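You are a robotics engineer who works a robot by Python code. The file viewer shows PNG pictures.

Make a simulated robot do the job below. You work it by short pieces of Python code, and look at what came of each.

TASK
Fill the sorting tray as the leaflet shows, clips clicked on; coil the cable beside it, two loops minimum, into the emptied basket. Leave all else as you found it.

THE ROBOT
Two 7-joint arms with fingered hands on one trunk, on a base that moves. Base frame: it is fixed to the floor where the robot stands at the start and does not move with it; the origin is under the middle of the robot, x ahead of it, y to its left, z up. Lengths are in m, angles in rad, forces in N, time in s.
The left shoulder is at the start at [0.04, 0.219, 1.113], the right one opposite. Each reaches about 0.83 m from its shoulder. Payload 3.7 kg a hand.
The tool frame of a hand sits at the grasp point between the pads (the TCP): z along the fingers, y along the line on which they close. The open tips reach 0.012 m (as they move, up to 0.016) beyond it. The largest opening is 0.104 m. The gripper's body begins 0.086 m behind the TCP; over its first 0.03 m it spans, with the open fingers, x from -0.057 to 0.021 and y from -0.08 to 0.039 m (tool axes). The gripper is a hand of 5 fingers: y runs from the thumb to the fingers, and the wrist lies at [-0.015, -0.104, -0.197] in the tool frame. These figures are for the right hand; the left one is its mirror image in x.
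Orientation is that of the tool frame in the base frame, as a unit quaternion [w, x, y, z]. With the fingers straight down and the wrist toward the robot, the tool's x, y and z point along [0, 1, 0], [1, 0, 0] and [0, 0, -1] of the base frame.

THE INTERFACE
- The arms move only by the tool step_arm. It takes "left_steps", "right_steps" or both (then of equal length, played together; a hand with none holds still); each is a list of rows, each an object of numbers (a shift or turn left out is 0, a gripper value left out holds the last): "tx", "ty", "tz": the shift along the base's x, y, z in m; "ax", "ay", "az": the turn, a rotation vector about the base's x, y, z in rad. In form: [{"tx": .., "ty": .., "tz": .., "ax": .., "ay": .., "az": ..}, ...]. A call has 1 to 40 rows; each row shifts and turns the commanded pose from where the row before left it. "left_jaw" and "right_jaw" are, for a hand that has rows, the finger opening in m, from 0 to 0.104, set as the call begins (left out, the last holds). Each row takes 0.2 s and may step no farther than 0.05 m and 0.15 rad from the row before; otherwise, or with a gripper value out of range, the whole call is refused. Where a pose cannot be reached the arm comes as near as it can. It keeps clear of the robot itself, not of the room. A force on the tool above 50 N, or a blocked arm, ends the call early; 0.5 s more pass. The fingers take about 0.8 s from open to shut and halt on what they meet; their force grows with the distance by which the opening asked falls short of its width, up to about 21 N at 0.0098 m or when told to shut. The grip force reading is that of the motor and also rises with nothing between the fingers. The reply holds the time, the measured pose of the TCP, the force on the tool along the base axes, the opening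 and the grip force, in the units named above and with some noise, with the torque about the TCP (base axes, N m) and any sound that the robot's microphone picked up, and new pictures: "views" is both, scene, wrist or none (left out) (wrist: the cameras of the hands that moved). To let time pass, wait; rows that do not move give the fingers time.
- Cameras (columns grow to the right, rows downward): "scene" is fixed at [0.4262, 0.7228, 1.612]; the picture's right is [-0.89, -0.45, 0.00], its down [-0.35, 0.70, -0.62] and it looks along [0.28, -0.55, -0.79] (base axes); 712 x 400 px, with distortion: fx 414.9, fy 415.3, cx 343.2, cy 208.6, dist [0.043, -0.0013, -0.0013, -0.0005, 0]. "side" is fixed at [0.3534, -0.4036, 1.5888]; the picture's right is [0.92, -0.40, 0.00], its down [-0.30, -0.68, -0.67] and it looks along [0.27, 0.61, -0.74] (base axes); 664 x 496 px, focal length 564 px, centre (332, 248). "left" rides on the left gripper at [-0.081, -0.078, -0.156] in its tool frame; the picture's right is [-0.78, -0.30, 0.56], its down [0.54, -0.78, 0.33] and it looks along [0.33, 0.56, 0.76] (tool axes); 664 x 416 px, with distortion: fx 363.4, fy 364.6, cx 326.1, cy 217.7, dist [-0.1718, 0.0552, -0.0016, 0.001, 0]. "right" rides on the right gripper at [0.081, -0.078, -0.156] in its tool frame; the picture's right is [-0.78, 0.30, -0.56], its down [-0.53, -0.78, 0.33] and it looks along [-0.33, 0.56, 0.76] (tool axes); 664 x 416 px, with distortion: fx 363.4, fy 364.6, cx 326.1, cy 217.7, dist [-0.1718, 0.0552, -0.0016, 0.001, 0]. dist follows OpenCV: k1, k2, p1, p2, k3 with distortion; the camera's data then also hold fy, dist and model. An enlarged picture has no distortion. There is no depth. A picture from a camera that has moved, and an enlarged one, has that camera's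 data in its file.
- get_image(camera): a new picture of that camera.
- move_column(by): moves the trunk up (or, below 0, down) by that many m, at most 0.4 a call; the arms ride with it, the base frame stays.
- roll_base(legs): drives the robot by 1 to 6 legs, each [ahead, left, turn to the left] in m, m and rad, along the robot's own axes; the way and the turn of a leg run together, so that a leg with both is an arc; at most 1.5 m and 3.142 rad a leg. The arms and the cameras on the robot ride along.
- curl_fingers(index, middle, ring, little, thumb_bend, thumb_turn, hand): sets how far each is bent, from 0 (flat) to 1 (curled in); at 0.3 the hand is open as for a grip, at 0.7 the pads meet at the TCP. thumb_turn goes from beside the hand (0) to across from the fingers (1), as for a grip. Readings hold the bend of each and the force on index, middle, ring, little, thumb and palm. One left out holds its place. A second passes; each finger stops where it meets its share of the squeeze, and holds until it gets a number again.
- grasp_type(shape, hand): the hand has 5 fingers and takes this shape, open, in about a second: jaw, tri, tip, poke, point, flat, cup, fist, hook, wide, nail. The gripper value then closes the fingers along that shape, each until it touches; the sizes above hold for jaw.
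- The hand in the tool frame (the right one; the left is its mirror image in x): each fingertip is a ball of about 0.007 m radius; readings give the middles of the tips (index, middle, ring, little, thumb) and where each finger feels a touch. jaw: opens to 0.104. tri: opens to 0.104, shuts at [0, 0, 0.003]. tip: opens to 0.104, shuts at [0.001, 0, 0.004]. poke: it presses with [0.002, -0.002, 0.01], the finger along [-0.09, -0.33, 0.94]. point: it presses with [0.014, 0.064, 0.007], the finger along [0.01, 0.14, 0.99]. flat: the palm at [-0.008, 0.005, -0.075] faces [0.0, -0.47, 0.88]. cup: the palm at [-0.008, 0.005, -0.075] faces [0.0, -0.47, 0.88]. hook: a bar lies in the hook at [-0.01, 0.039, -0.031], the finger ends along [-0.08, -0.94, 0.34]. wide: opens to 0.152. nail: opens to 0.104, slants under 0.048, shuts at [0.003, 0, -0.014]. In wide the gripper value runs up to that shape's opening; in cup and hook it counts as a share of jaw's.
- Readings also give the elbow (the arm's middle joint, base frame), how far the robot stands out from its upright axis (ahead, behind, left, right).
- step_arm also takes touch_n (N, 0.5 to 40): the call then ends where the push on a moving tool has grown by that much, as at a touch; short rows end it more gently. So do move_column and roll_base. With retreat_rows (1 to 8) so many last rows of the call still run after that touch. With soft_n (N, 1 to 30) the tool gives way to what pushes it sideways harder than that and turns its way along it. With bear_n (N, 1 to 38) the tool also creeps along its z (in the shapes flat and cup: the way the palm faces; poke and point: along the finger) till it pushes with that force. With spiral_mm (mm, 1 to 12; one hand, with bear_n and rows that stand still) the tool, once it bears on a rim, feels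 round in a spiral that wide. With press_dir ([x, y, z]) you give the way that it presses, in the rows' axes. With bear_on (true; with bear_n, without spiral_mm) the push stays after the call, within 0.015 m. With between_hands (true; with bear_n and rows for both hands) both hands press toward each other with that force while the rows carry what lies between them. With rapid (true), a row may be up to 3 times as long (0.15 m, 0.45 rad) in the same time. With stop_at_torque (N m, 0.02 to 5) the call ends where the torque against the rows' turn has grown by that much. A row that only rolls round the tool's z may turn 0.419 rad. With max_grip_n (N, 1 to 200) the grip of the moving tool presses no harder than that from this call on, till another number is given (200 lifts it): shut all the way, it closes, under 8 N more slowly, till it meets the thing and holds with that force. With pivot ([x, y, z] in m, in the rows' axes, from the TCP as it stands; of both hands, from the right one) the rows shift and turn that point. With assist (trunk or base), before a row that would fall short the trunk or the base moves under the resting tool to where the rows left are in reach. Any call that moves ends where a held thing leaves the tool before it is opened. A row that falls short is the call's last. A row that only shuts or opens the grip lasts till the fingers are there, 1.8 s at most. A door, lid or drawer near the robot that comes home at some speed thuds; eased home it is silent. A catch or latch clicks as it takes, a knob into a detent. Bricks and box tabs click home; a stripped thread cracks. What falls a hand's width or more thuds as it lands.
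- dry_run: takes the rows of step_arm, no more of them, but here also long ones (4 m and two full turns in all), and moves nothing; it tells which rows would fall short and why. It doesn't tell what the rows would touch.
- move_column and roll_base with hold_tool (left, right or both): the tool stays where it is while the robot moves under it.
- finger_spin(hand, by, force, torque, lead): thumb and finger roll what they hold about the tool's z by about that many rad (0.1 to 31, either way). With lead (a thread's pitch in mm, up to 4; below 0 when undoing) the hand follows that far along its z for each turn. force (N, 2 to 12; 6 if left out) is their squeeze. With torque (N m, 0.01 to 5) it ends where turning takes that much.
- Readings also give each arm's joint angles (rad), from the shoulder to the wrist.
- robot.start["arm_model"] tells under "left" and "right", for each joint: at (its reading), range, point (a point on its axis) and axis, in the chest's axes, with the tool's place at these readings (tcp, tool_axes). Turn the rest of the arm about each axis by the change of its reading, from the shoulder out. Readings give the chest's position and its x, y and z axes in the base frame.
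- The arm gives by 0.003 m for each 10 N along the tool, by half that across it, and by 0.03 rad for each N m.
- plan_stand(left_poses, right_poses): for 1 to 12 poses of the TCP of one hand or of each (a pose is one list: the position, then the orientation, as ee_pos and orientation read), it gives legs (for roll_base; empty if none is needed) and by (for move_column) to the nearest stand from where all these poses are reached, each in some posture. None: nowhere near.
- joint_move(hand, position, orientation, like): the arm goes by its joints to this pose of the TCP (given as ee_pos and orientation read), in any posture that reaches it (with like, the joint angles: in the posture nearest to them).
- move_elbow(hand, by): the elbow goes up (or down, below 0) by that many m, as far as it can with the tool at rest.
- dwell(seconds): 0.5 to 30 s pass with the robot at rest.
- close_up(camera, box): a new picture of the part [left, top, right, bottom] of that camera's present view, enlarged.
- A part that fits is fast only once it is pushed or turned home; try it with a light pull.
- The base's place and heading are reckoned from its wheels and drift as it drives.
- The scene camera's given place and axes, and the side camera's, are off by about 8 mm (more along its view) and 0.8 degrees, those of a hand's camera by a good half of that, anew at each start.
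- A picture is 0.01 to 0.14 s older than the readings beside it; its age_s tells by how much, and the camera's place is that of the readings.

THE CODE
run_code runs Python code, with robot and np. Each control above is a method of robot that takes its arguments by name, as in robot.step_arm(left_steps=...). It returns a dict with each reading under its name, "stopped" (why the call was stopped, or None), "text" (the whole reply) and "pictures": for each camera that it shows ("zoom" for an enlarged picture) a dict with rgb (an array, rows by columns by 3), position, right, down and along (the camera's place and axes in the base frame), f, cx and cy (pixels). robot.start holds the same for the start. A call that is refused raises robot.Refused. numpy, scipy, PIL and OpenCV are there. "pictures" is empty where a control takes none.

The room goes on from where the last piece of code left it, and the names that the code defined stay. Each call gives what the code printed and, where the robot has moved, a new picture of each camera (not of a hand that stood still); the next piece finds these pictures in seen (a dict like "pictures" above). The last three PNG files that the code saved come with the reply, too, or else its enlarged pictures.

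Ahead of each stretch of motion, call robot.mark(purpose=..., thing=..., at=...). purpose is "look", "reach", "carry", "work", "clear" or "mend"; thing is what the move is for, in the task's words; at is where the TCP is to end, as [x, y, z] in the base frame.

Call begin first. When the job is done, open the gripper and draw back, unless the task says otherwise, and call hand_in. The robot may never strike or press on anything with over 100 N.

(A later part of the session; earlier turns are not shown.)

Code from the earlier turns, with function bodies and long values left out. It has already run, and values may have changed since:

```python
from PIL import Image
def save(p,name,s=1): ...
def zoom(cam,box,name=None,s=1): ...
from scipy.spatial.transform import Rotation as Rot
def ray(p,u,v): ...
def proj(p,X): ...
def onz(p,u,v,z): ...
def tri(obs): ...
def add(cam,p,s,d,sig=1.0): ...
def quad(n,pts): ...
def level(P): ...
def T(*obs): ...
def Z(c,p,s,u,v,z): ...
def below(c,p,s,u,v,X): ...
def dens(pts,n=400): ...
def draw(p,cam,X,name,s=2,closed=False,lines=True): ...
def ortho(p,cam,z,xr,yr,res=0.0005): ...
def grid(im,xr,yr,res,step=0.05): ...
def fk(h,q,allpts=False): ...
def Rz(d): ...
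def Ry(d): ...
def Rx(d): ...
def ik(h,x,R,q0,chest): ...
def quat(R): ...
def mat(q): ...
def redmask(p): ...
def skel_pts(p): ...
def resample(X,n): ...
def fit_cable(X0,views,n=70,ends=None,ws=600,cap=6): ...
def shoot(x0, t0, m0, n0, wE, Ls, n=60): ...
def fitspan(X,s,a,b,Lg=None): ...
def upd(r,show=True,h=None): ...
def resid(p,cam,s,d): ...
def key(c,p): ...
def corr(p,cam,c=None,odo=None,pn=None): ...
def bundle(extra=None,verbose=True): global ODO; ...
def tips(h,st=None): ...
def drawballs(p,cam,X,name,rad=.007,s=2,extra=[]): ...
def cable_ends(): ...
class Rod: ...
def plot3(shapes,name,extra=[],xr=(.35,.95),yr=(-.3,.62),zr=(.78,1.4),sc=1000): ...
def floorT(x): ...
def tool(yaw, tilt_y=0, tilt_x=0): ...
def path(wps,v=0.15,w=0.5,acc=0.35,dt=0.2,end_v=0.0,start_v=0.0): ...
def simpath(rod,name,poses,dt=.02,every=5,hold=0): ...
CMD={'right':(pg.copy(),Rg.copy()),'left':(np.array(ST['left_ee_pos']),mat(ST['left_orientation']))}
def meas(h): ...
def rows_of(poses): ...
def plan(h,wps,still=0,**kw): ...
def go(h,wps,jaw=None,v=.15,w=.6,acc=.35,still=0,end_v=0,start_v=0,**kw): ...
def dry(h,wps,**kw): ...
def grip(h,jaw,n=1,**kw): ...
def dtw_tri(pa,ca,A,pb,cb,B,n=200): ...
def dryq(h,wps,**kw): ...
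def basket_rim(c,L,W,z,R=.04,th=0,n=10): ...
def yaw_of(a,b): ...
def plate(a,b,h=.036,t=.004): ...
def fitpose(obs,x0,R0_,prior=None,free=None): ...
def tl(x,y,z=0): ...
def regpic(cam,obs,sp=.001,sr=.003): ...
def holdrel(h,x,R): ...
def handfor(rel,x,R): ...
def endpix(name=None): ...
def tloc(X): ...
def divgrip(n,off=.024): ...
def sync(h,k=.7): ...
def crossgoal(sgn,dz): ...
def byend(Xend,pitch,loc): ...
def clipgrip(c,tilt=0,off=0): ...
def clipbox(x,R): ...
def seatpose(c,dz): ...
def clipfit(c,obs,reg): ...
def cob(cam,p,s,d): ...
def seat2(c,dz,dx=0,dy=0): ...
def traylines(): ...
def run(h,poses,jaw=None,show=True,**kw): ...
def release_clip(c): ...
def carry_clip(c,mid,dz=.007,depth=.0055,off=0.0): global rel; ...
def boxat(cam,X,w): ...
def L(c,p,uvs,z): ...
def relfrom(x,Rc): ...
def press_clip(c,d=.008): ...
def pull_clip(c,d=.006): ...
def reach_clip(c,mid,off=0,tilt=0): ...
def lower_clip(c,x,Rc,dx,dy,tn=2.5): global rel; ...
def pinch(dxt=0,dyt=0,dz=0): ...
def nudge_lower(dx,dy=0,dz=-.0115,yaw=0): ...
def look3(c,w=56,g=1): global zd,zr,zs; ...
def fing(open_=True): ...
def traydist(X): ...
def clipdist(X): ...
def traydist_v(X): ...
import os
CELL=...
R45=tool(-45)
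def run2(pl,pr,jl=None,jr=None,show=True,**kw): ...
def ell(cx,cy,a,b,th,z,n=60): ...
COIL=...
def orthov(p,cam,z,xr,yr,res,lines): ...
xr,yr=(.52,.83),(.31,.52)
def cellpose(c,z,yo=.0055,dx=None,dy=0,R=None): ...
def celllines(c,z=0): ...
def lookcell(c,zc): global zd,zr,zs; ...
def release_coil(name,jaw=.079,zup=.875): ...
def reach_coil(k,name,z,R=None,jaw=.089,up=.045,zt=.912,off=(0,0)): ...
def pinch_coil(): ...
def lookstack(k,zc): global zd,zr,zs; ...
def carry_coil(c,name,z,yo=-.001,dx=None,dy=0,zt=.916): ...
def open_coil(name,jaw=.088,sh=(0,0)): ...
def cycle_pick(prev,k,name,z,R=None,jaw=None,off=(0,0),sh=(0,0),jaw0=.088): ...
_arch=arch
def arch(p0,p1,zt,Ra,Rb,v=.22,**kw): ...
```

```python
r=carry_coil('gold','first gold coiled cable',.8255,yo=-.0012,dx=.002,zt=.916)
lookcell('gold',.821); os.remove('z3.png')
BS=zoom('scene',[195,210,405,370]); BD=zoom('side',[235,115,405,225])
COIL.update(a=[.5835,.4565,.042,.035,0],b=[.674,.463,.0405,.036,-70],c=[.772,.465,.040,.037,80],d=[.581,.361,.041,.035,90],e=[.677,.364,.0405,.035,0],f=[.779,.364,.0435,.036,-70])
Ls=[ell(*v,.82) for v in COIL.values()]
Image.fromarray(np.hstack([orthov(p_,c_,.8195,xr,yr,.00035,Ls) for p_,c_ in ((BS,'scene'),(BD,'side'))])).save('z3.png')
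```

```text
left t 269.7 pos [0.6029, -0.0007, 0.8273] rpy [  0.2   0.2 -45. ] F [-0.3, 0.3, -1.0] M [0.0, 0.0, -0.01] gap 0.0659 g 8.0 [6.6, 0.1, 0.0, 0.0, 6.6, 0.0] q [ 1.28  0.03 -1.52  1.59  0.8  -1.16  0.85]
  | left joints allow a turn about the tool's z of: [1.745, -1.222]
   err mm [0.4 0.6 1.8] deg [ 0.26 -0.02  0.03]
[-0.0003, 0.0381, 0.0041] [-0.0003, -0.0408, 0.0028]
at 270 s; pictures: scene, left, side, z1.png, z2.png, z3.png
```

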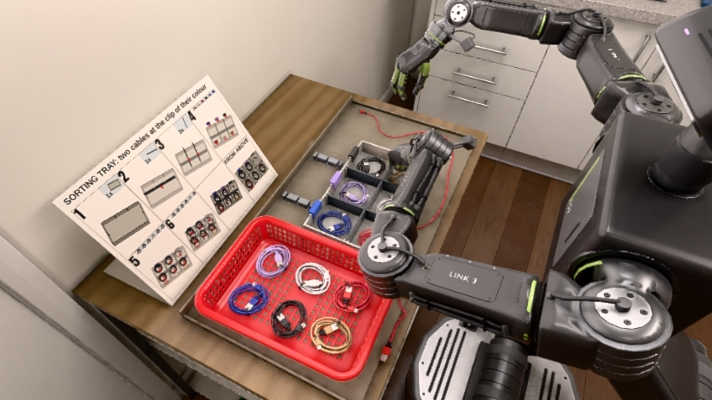

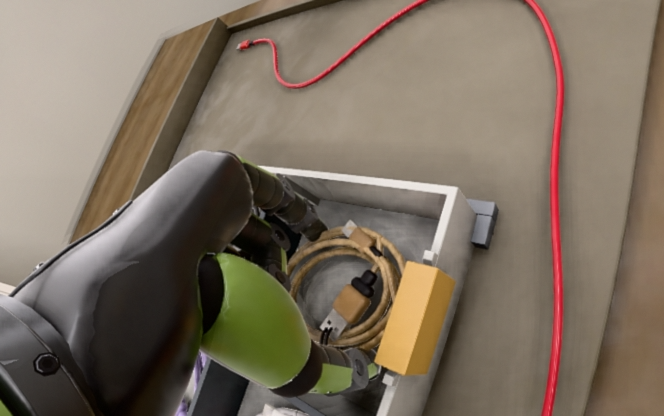

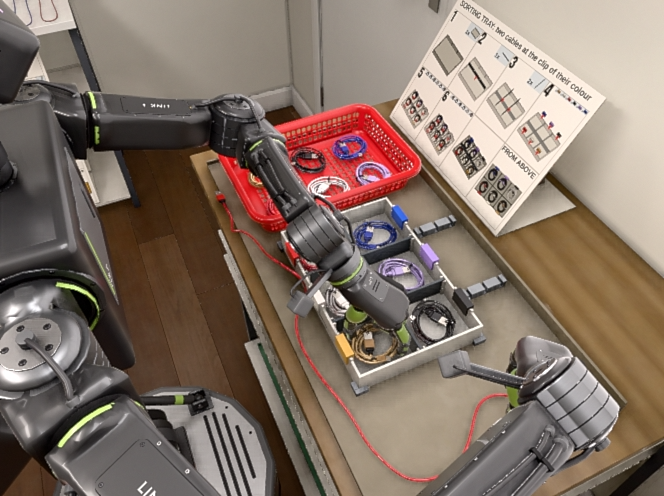

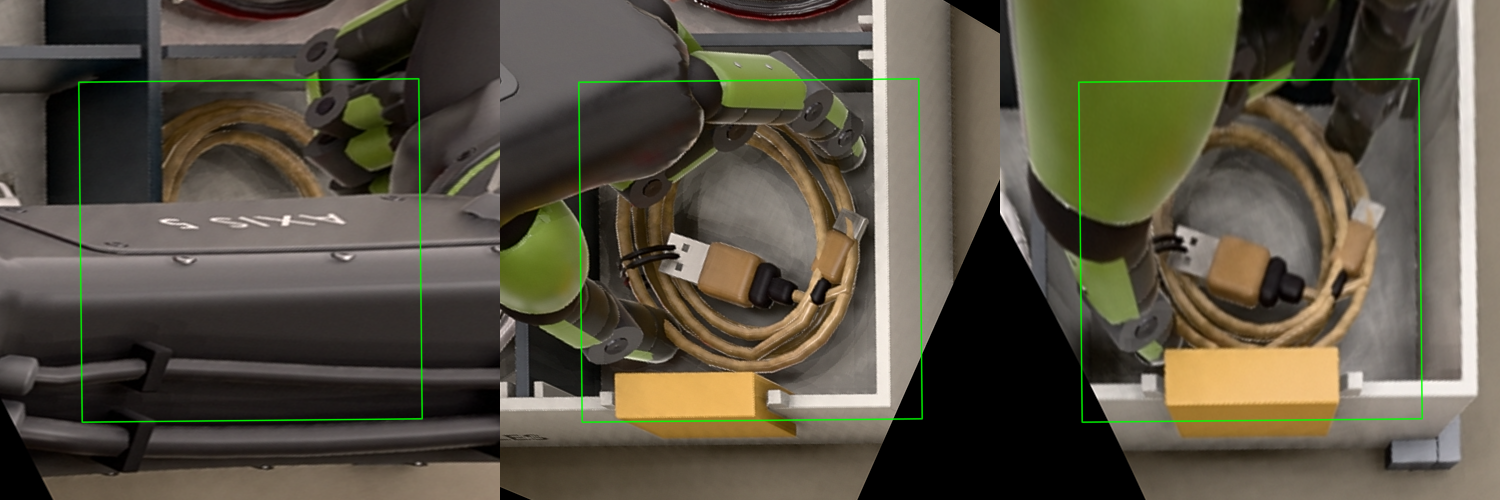

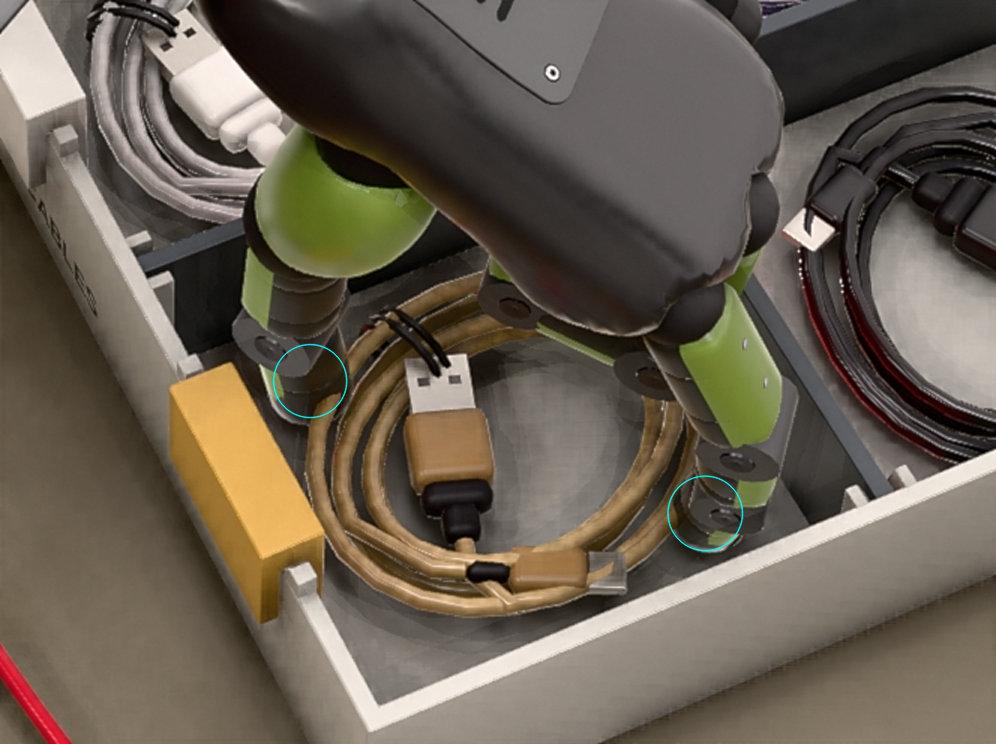

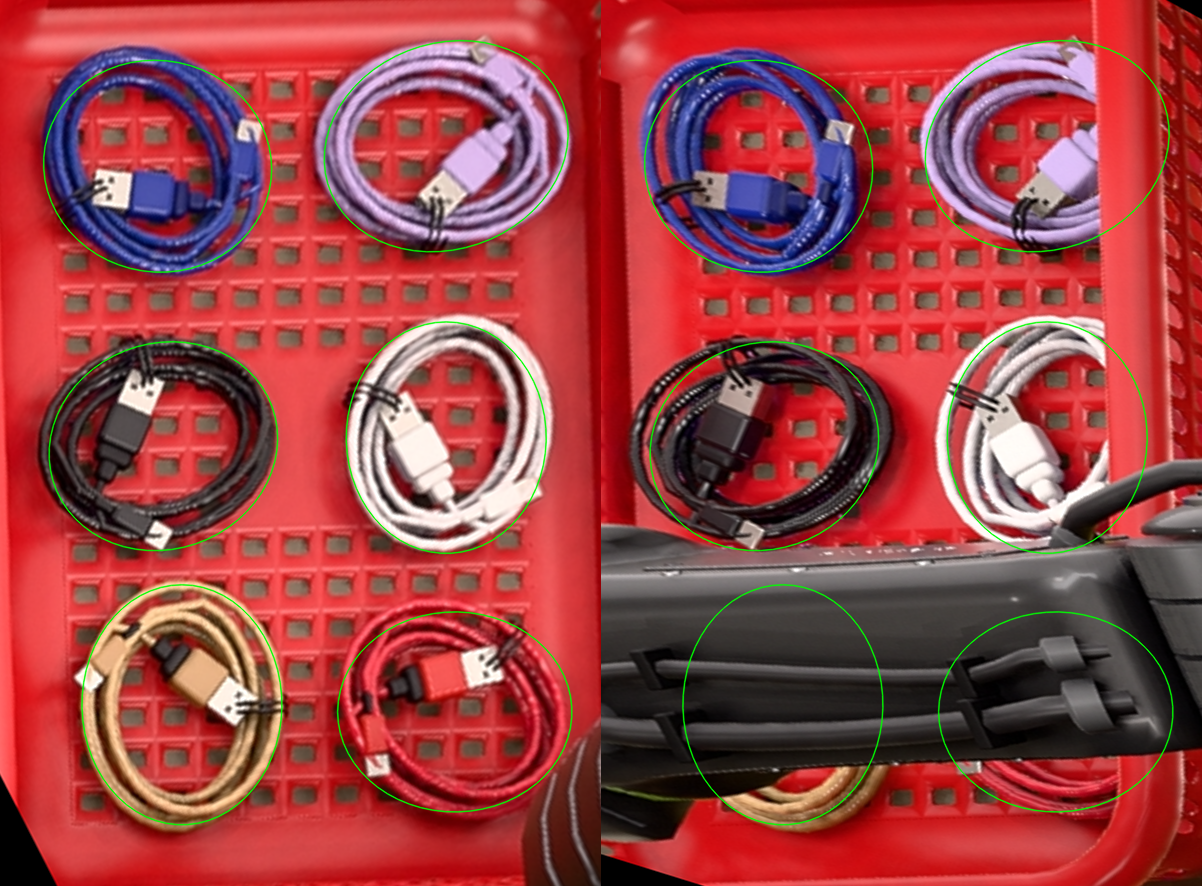

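```python
COIL.update(a=[.583,.4565,.0425,.035,0],b=[.675,.465,.042,.035,-70],c=[.7745,.4665,.041,.036,35],d=[.5825,.361,.041,.0355,55],e=[.678,.3627,.042,.035,-15],f=[.779,.365,.0435,.036,-70])
cycle_pick('first gold coiled cable','a','second gold coiled cable',.8235,sh=(.0005,0),jaw0=.088,jaw=None)
```

```text
left t 271.2 pos [0.603, -0.0021, 0.8293] rpy [  0.1   0.1 -45. ] F [0.5, -0.3, -0.5] M [0.02, 0.0, 0.02] gap 0.0896 g 0.1 [0.0, 0.0, 0.0, 0.0, 0.0, 0.0] q [ 1.28  0.03 -1.51  1.59  0.81 -1.17  0.85]
  | left joints allow a turn about the tool's z of: [1.745, -1.222]
   err mm [-0.  -0.8  1.8] deg [ 0.15 -0.06  0.03]
left t 275.9 pos [0.5836, 0.4576, 0.8248] rpy [  0.1   0.1 -45. ] F [0.3, -0.1, -0.4] M [0.01, -0.01, 0.0] gap 0.0896 g 0.2 [0.0, 0.0, 0.0, 0.0, 0.1, 0.0] q [ 1.01  1.39 -1.26  2.02  1.5  -0.76 -0.22]
  | left joints allow a turn about the tool's z of: [3.142, -2.618]
   err mm [0.6 1.1 1.3] deg [ 0.15 -0.06  0.03]
left t 278.1 pos [0.5841, 0.458, 0.8244] rpy [  0.1   0.1 -44.9] F [-0.3, -0.5, 0.2] M [0.0, 0.01, -0.02] gap 0.07 g 8.6 [6.3, 0.0, 0.0, 0.1, 6.2, 0.0] q [ 1.01  1.38 -1.26  2.02  1.5  -0.76 -0.21]
  | left joints allow a turn about the tool's z of: [3.142, -2.618]
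   err mm [1.1 1.5 0.9] deg [ 0.15 -0.06  0.13]
[0.0009, 0.0407, 0.0036] [-0.0005, -0.0429, 0.0028] [[0.0009, 0.0368, 0.0037], None, None, None, [-0.0025, -0.0376, 0.0024]]
at 278 s; pictures: scene, left, side, z1.png, z2.png
```

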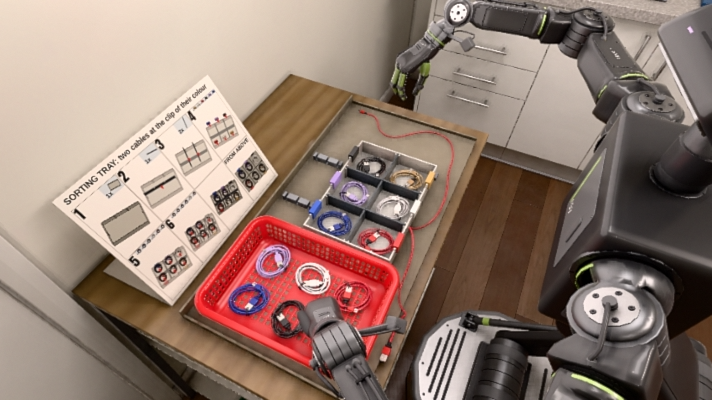

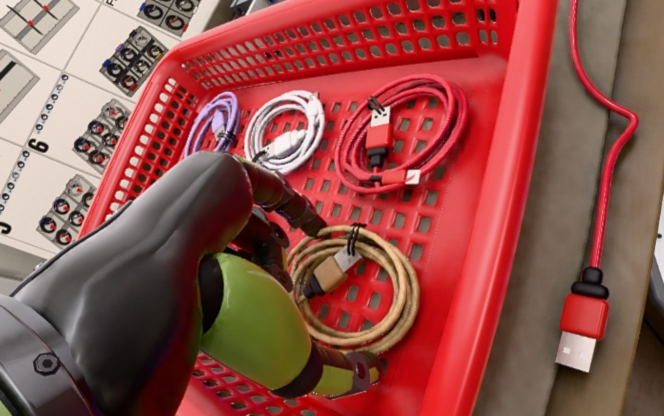

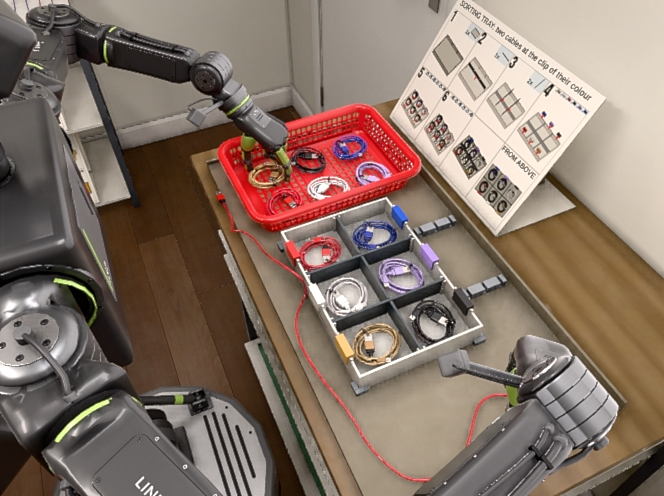

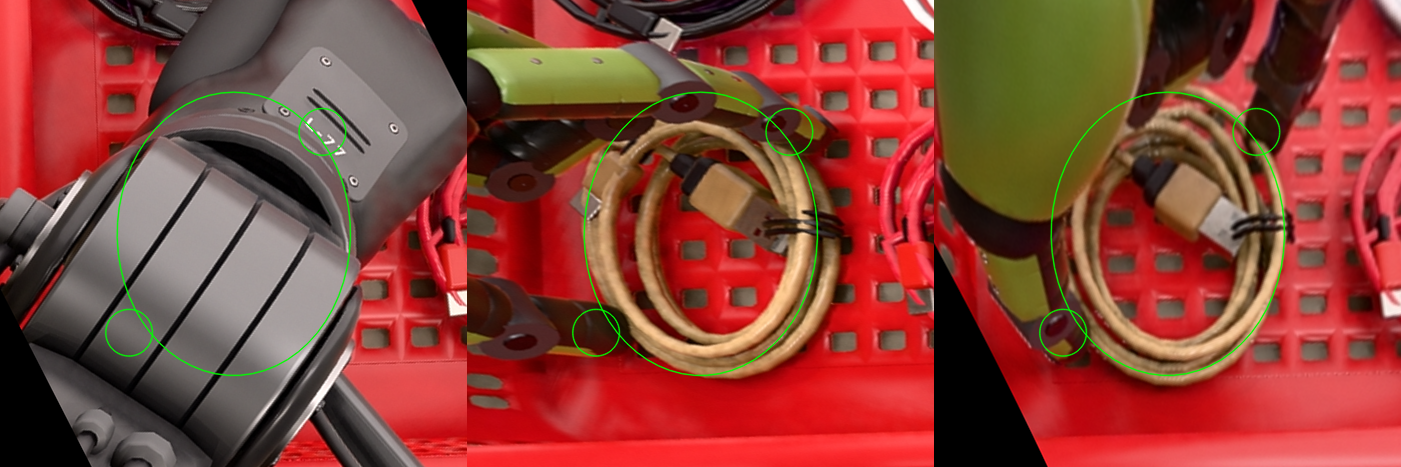

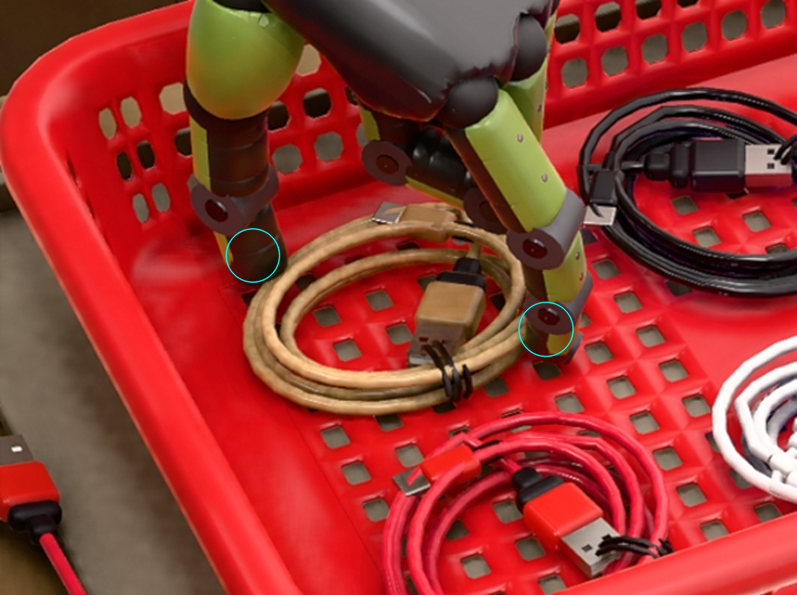

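```python
r=carry_coil('gold','second gold coiled cable',.8368,yo=-.001,dx=.003,dy=.001,zt=.918)
lookcell('gold',.833); os.remove('z3.png')
```

```text
left t 283.1 pos [0.6035, -0.001, 0.8381] rpy [  0.1   0.1 -45. ] F [-0.4, -0.1, 0.9] M [-0.01, -0.01, 0.05] gap 0.0698 g 8.4 [6.5, 0.1, 0.0, 0.0, 6.0, 0.0] q [ 1.3   0.03 -1.5   1.6   0.83 -1.18  0.85]
  | left joints allow a turn about the tool's z of: [1.745, -1.222]
   err mm [ 0.1 -0.8  1.3] deg [ 0.15 -0.06  0.03]
[0.0009, 0.0407, 0.0036] [-0.0005, -0.0429, 0.0028]
at 283 s; pictures: scene, left, side, z1.png, z2.png
```

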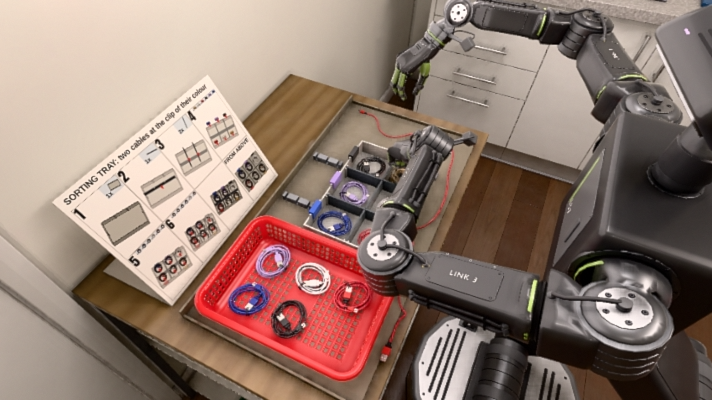

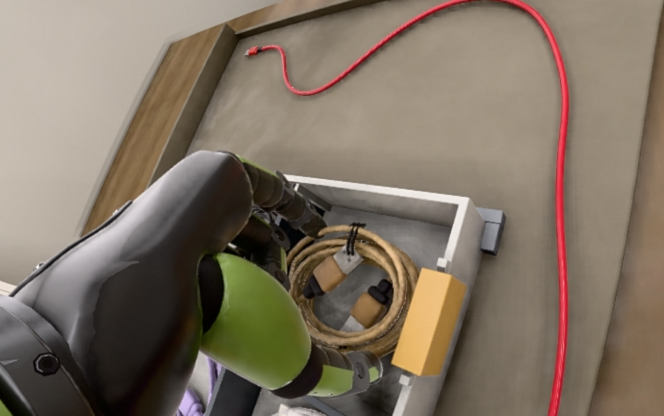

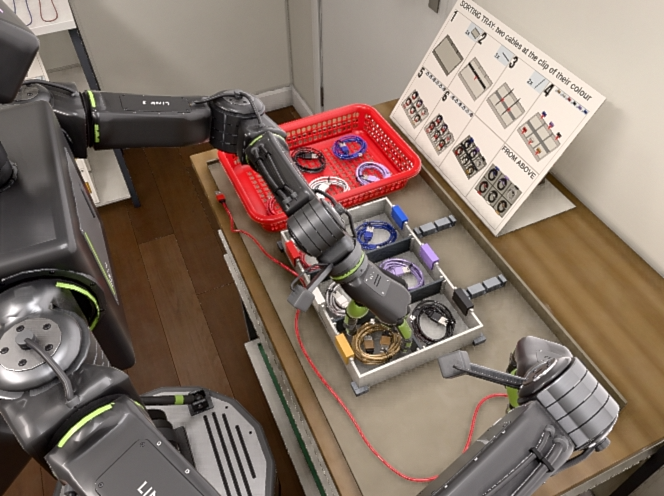

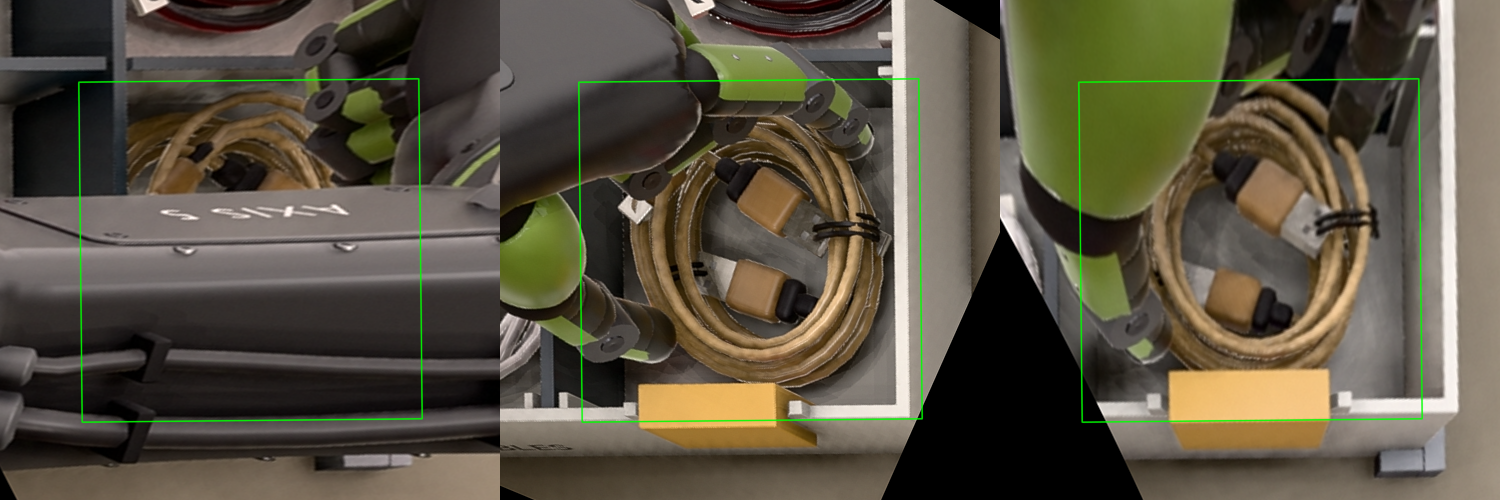

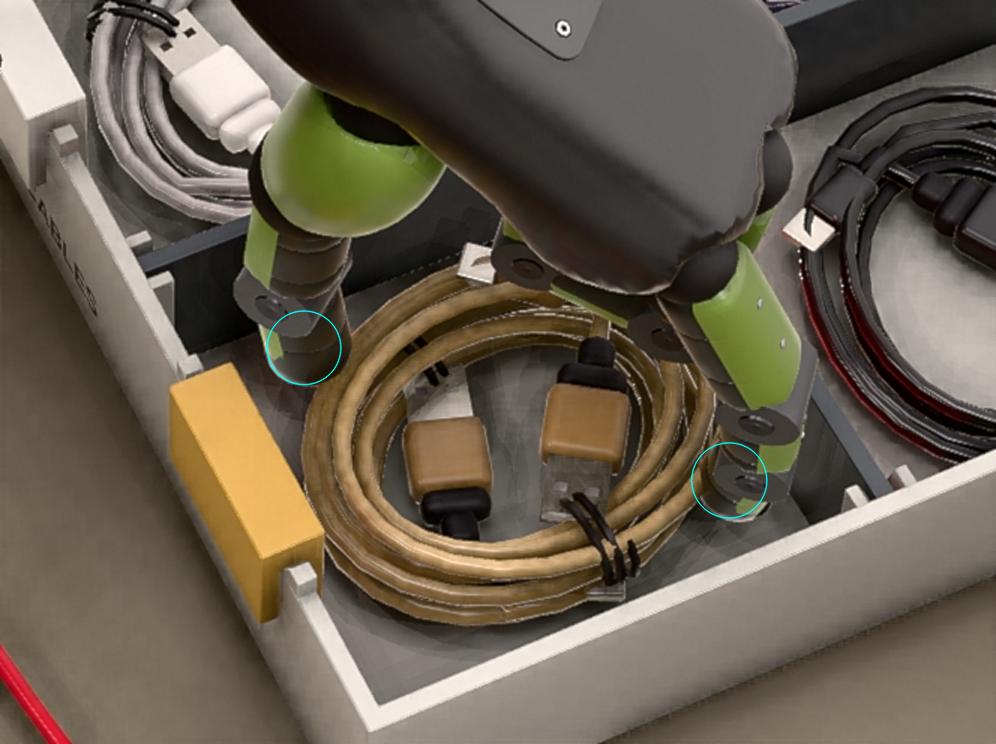

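```python
cycle_pick('second gold coiled cable','b','second black coiled cable',.823,sh=(0,0),jaw0=.087,jaw=.095,off=(0,-.0005))
```

```text
left t 284.7 pos [0.6041, -0.0001, 0.8394] rpy [  0.1   0.1 -45. ] F [0.9, 1.0, 0.4] M [0.03, 0.0, 0.02] gap 0.0877 g 0.0 [0.1, 0.1, 0.0, 0.1, 0.0, 0.0] q [ 1.3   0.03 -1.5   1.6   0.83 -1.18  0.84]
  | left joints allow a turn about the tool's z of: [1.745, -1.222]
   err mm [0.7 0.1 0.6] deg [ 0.15 -0.06  0.03]
left t 290.0 pos [0.6768, 0.463, 0.8249] rpy [  0.1   0.1 -45. ] F [-0.1, 0.7, 0.1] M [0.01, 0.02, -0.01] gap 0.0931 g 0.0 [0.0, 0.0, 0.0, 0.0, 0.1, 0.0] q [ 1.12  1.14 -1.25  1.66  1.6  -0.88 -0.38]
  | left joints allow a turn about the tool's z of: [2.618, -3.142]
   err mm [ 1.8 -1.5  1.9] deg [ 0.15 -0.06  0.03]
left t 291.9 pos [0.6769, 0.4629, 0.8252] rpy [  0.1   0.1 -45. ] F [0.9, -0.2, 0.5] M [0.02, -0.01, 0.01] gap 0.0764 g 8.0 [7.3, 0.0, 0.0, 0.0, 7.3, 0.1] q [ 1.12  1.14 -1.25  1.66  1.61 -0.88 -0.38]
  | left joints allow a turn about the tool's z of: [2.618, -3.142]
   err mm [ 1.9 -1.6  2.2] deg [ 0.15 -0.06  0.03]
[0.0003, 0.0417, 0.0042] [-0.0002, -0.0467, 0.0031] [[0.0, 0.0364, 0.0036], None, None, None, [0.0005, -0.0413, 0.0017]]
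at 292 s; pictures: scene, left, side, z1.png, z2.png
```

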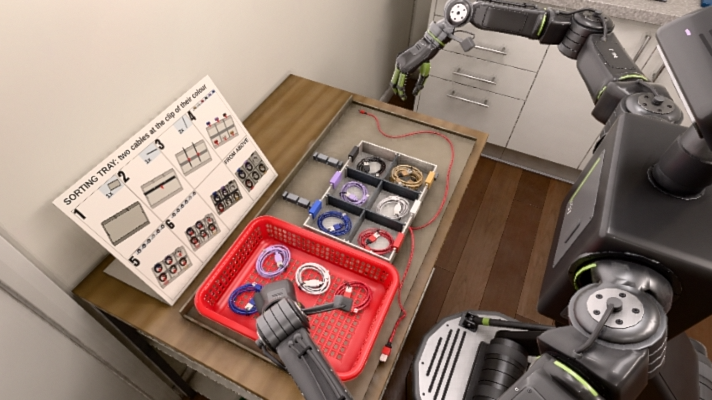

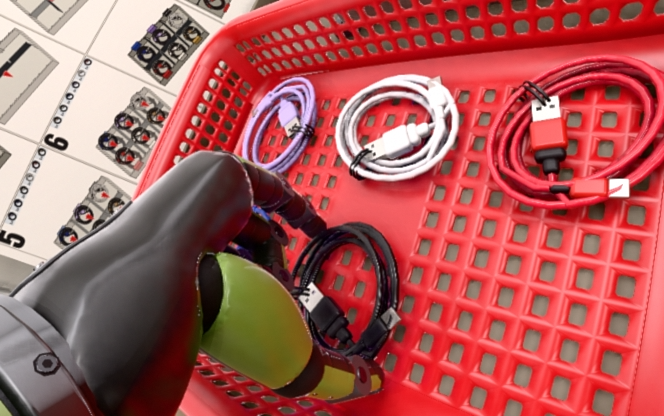

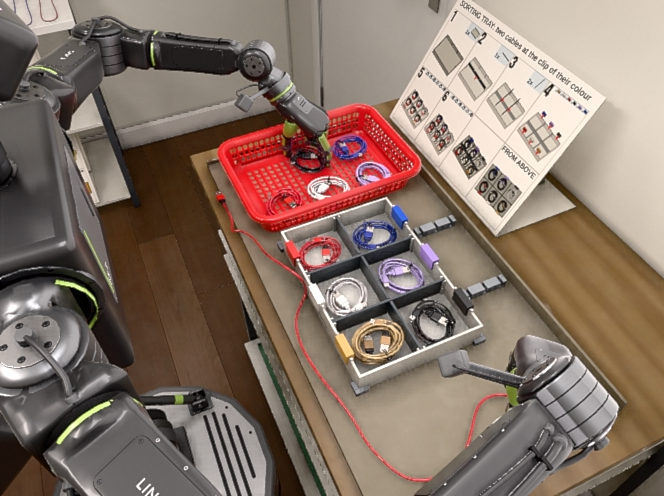

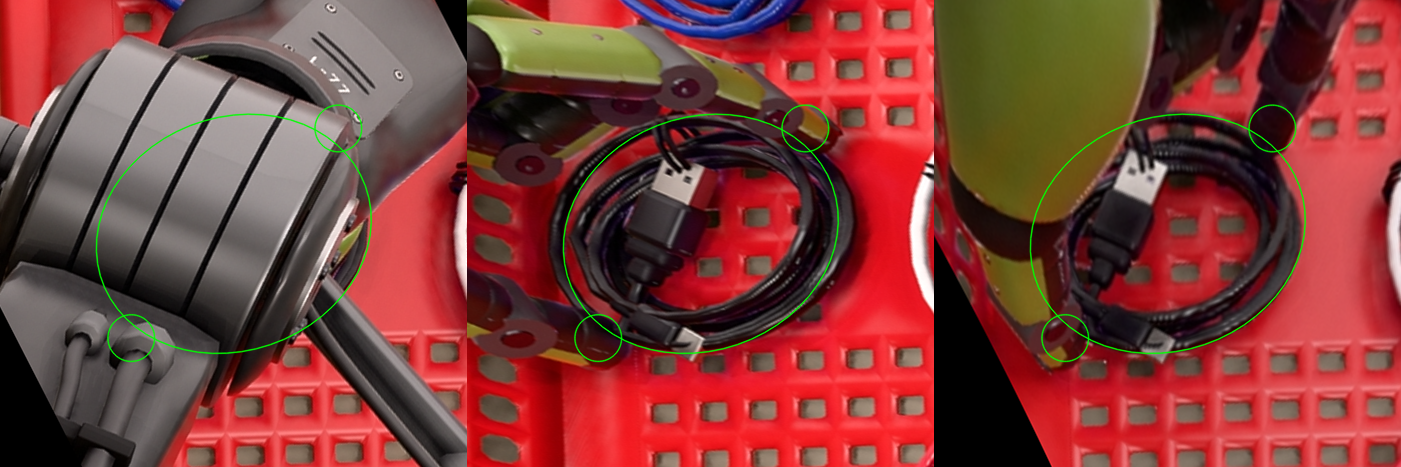

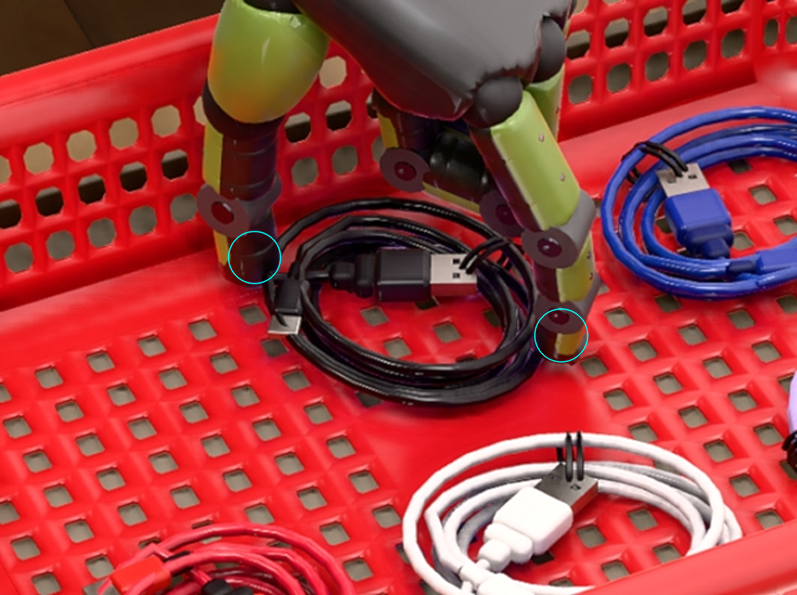

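```python
TS=zoom('scene',[295,130,445,270]); TD=zoom('side',[270,190,500,390])
xt,yt=(.53,.775),(-.065,.275)
Ls=[celllines(c_) for c_ in CELL]+[ell(*tl(*CELL[c_],0)[:2],.038,.038,0,0) for c_ in CELL]
Image.fromarray(np.vstack([np.rot90(orthov(p_,c_,.8205,xt,yt,.0003,Ls),0) for p_,c_ in ((TS,'scene'),(TD,'side'))])).save('z1.png')
```

```text
at 292 s; pictures: z1.png
```

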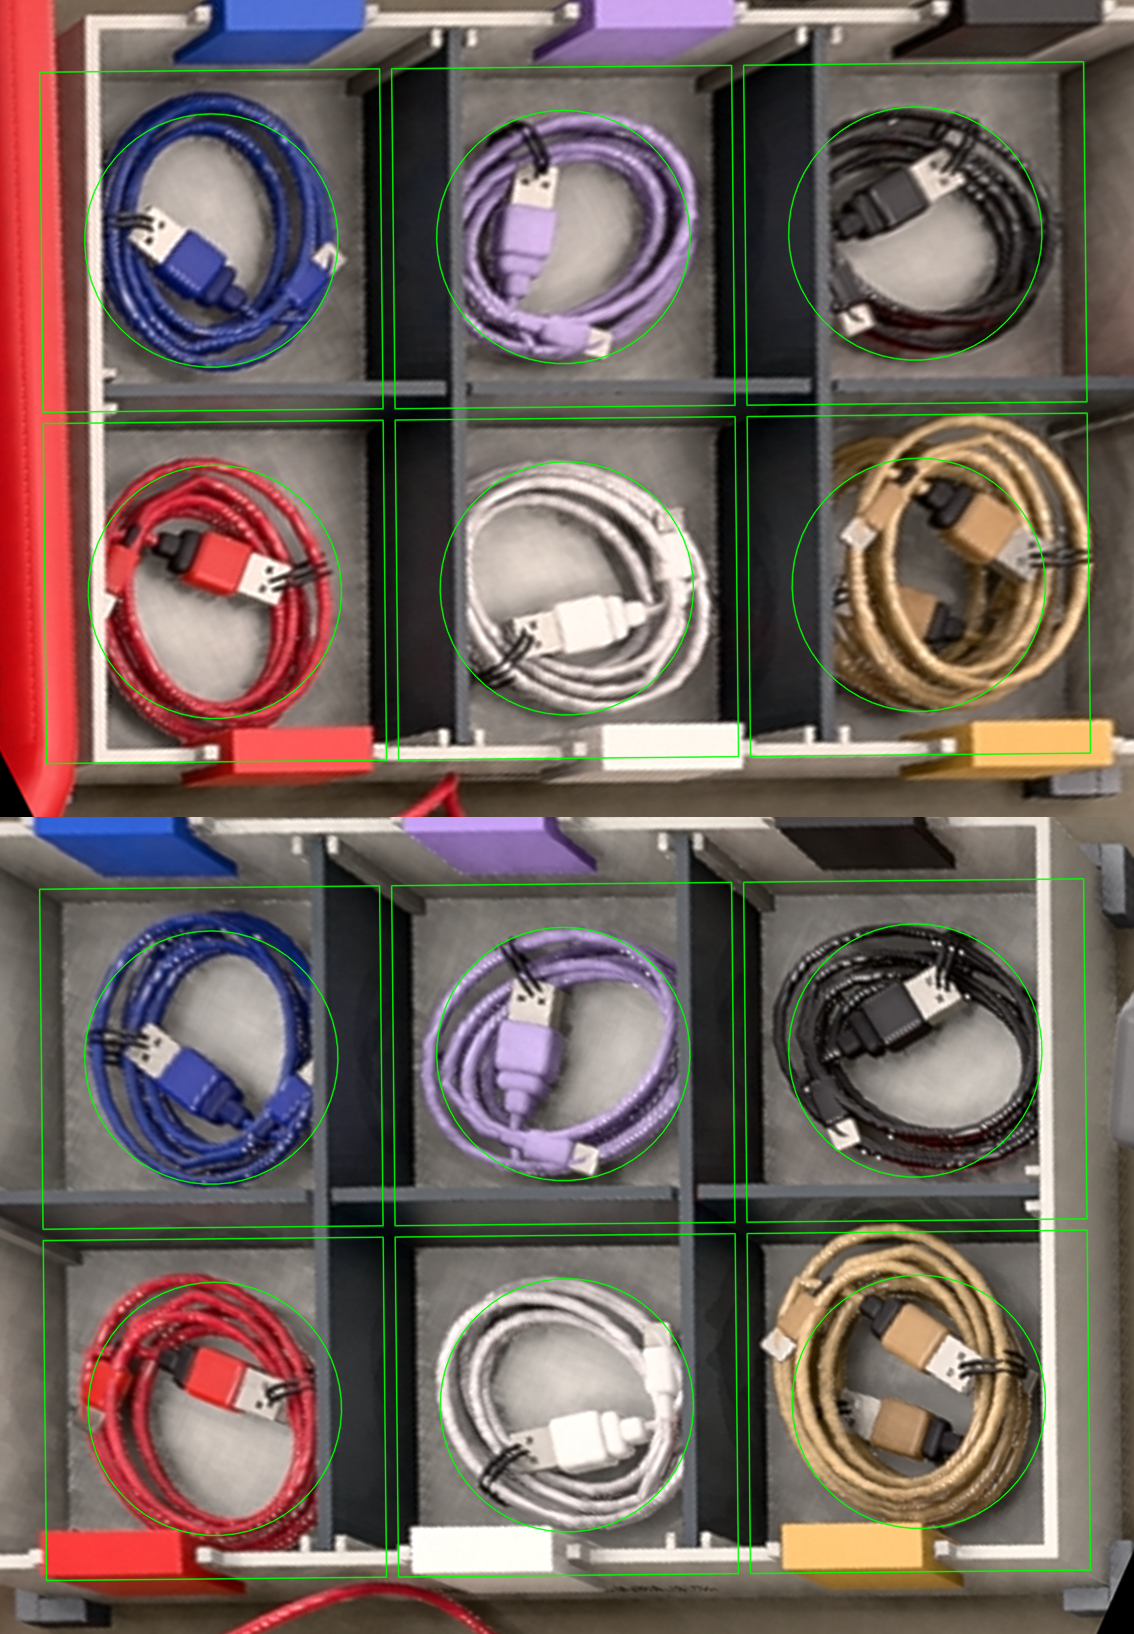

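```python
r=carry_coil('black','second black coiled cable',.839,yo=-.0025,dx=-.0003,dy=-.0005,zt=.918)
lookcell('black',.833); os.remove('z3.png')
```

```text
left t 297.0 pos [0.7071, -0.0019, 0.8402] rpy [  0.1   0.1 -45. ] F [0.2, -0.4, -0.2] M [-0.01, -0.01, 0.03] gap 0.0764 g 7.6 [7.2, 0.0, 0.0, 0.0, 7.2, 0.1] q [ 1.37 -0.06 -1.51  1.14  1.06 -0.96  0.51]
  | left joints allow a turn about the tool's z of: [0.873, -1.047]
   err mm [ 0.5 -0.2  1.2] deg [ 0.15 -0.06  0.03]
[0.0003, 0.0417, 0.0042] [-0.0002, -0.0467, 0.0031]
at 297 s; pictures: scene, left, side, z1.png, z2.png
```

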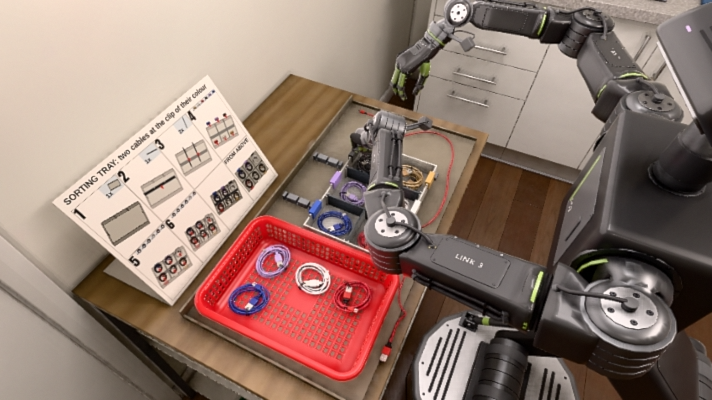

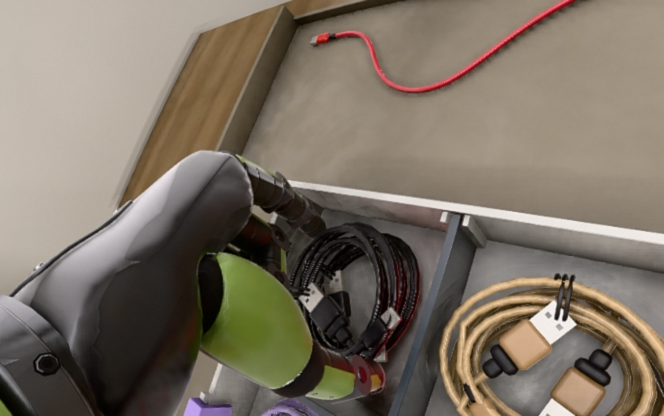

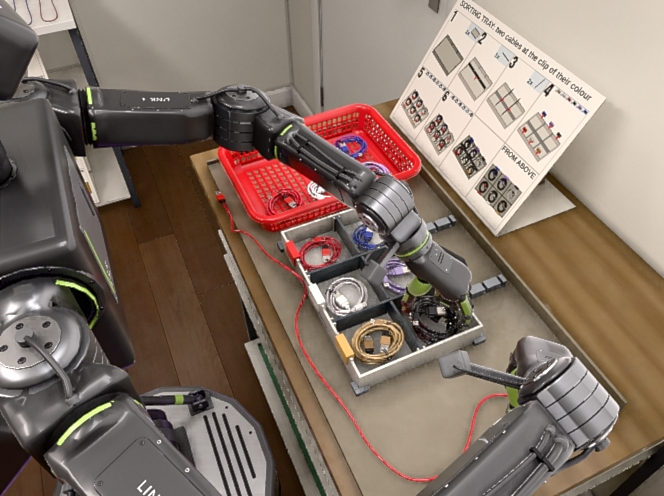

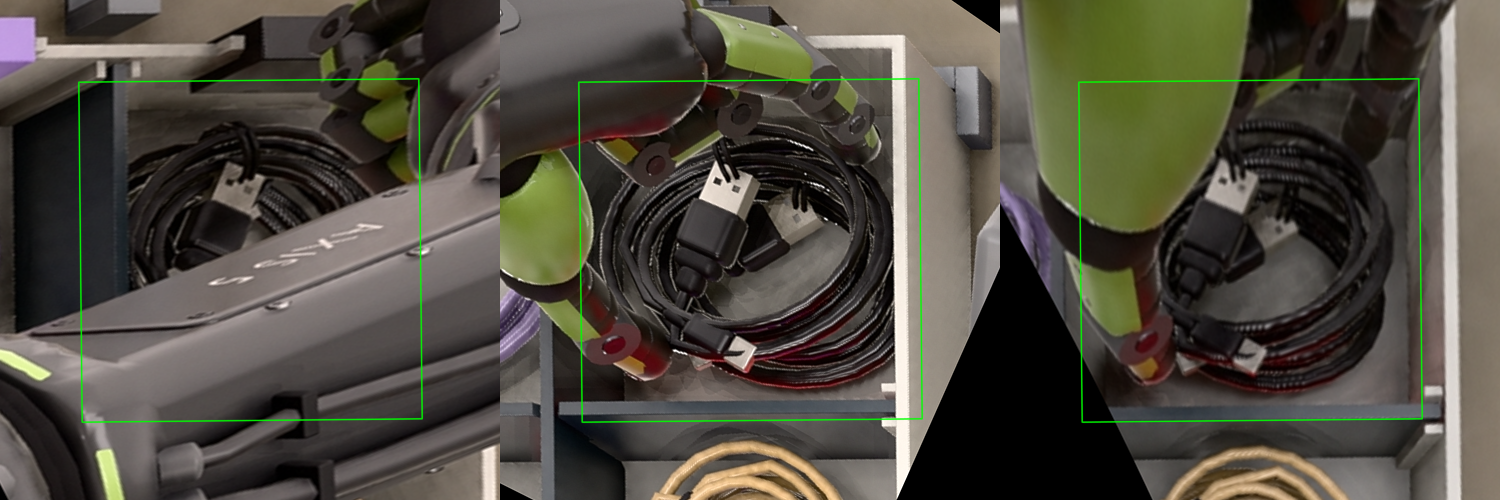

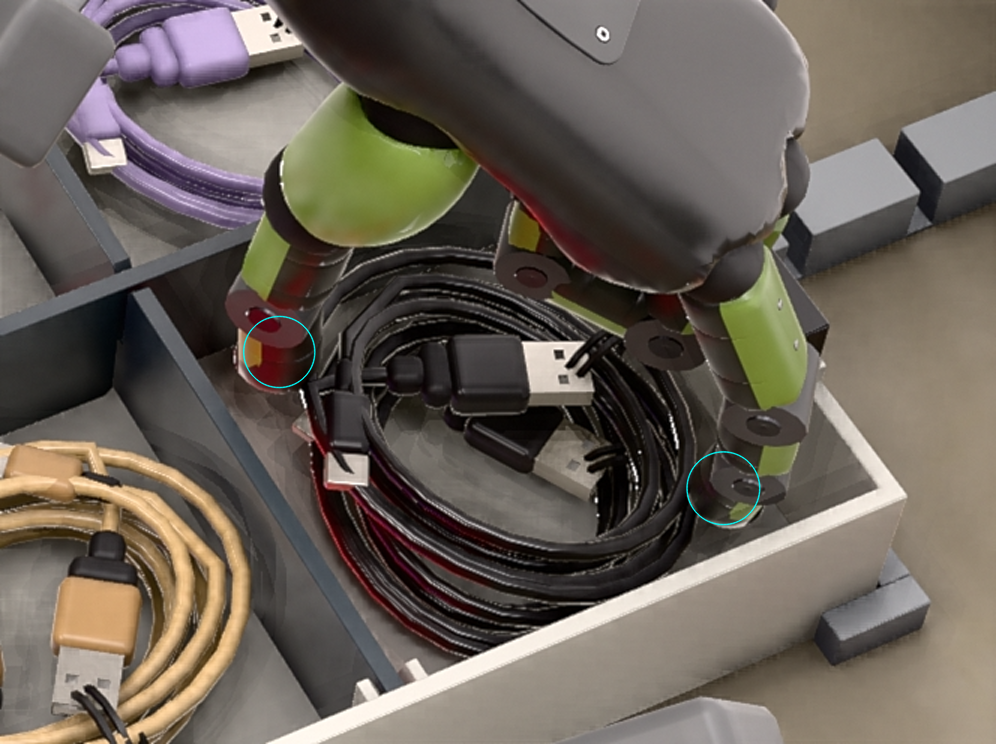

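```python
cycle_pick('second black coiled cable','f','second purple coiled cable',.8235,R=tool(44),sh=(-.001,.0008),jaw0=.087,jaw=None,off=(0,.001))
```

```text
left t 297.9 pos [0.7059, -0.0013, 0.844] rpy [  0.1   0.1 -45. ] F [0.2, 0.4, -0.3] M [-0.01, 0.01, 0.0] gap 0.0861 g 0.0 [0.0, 0.0, 0.0, 0.0, 0.1, 0.0] q [ 1.37 -0.05 -1.51  1.15  1.06 -0.97  0.52]
  | left joints allow a turn about the tool's z of: [0.873, -1.047]
   err mm [ 0.3 -0.4  3. ] deg [ 0.15 -0.06  0.03]
left t 302.3 pos [0.7812, 0.3644, 0.8268] rpy [ 0.2  0.2 44. ] F [0.3, 0.4, 0.5] M [-0.01, 0.03, -0.02] gap 0.0879 g 0.1 [0.0, 0.0, 0.0, 0.0, 0.0, 0.0] q [ 1.36  0.48 -1.52  1.35  0.76 -1.54  1.68]
  | left joints allow a turn about the tool's z of: [2.443, -1.047]
   err mm [ 2.2 -1.6  3.3] deg [-0.02  0.26 -0.01]
left t 304.0 pos [0.7807, 0.3666, 0.8257] rpy [ 0.1  0.2 44. ] F [0.2, -0.2, 0.1] M [-0.01, -0.03, -0.03] gap 0.0786 g 8.1 [5.2, 0.0, 0.1, 0.0, 5.6, 0.0] q [ 1.36  0.48 -1.52  1.36  0.76 -1.55  1.68]
  | left joints allow a turn about the tool's z of: [2.443, -1.047]
   err mm [1.7 0.6 2.2] deg [-0.06  0.15 -0.01]
[0.0001, 0.0432, 0.0042] [0.0002, -0.0449, 0.0037] [[0.0018, 0.0402, 0.0051], None, None, None, [-0.0015, -0.0394, 0.0041]]
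at 304 s; pictures: scene, left, side, z1.png, z2.png
```

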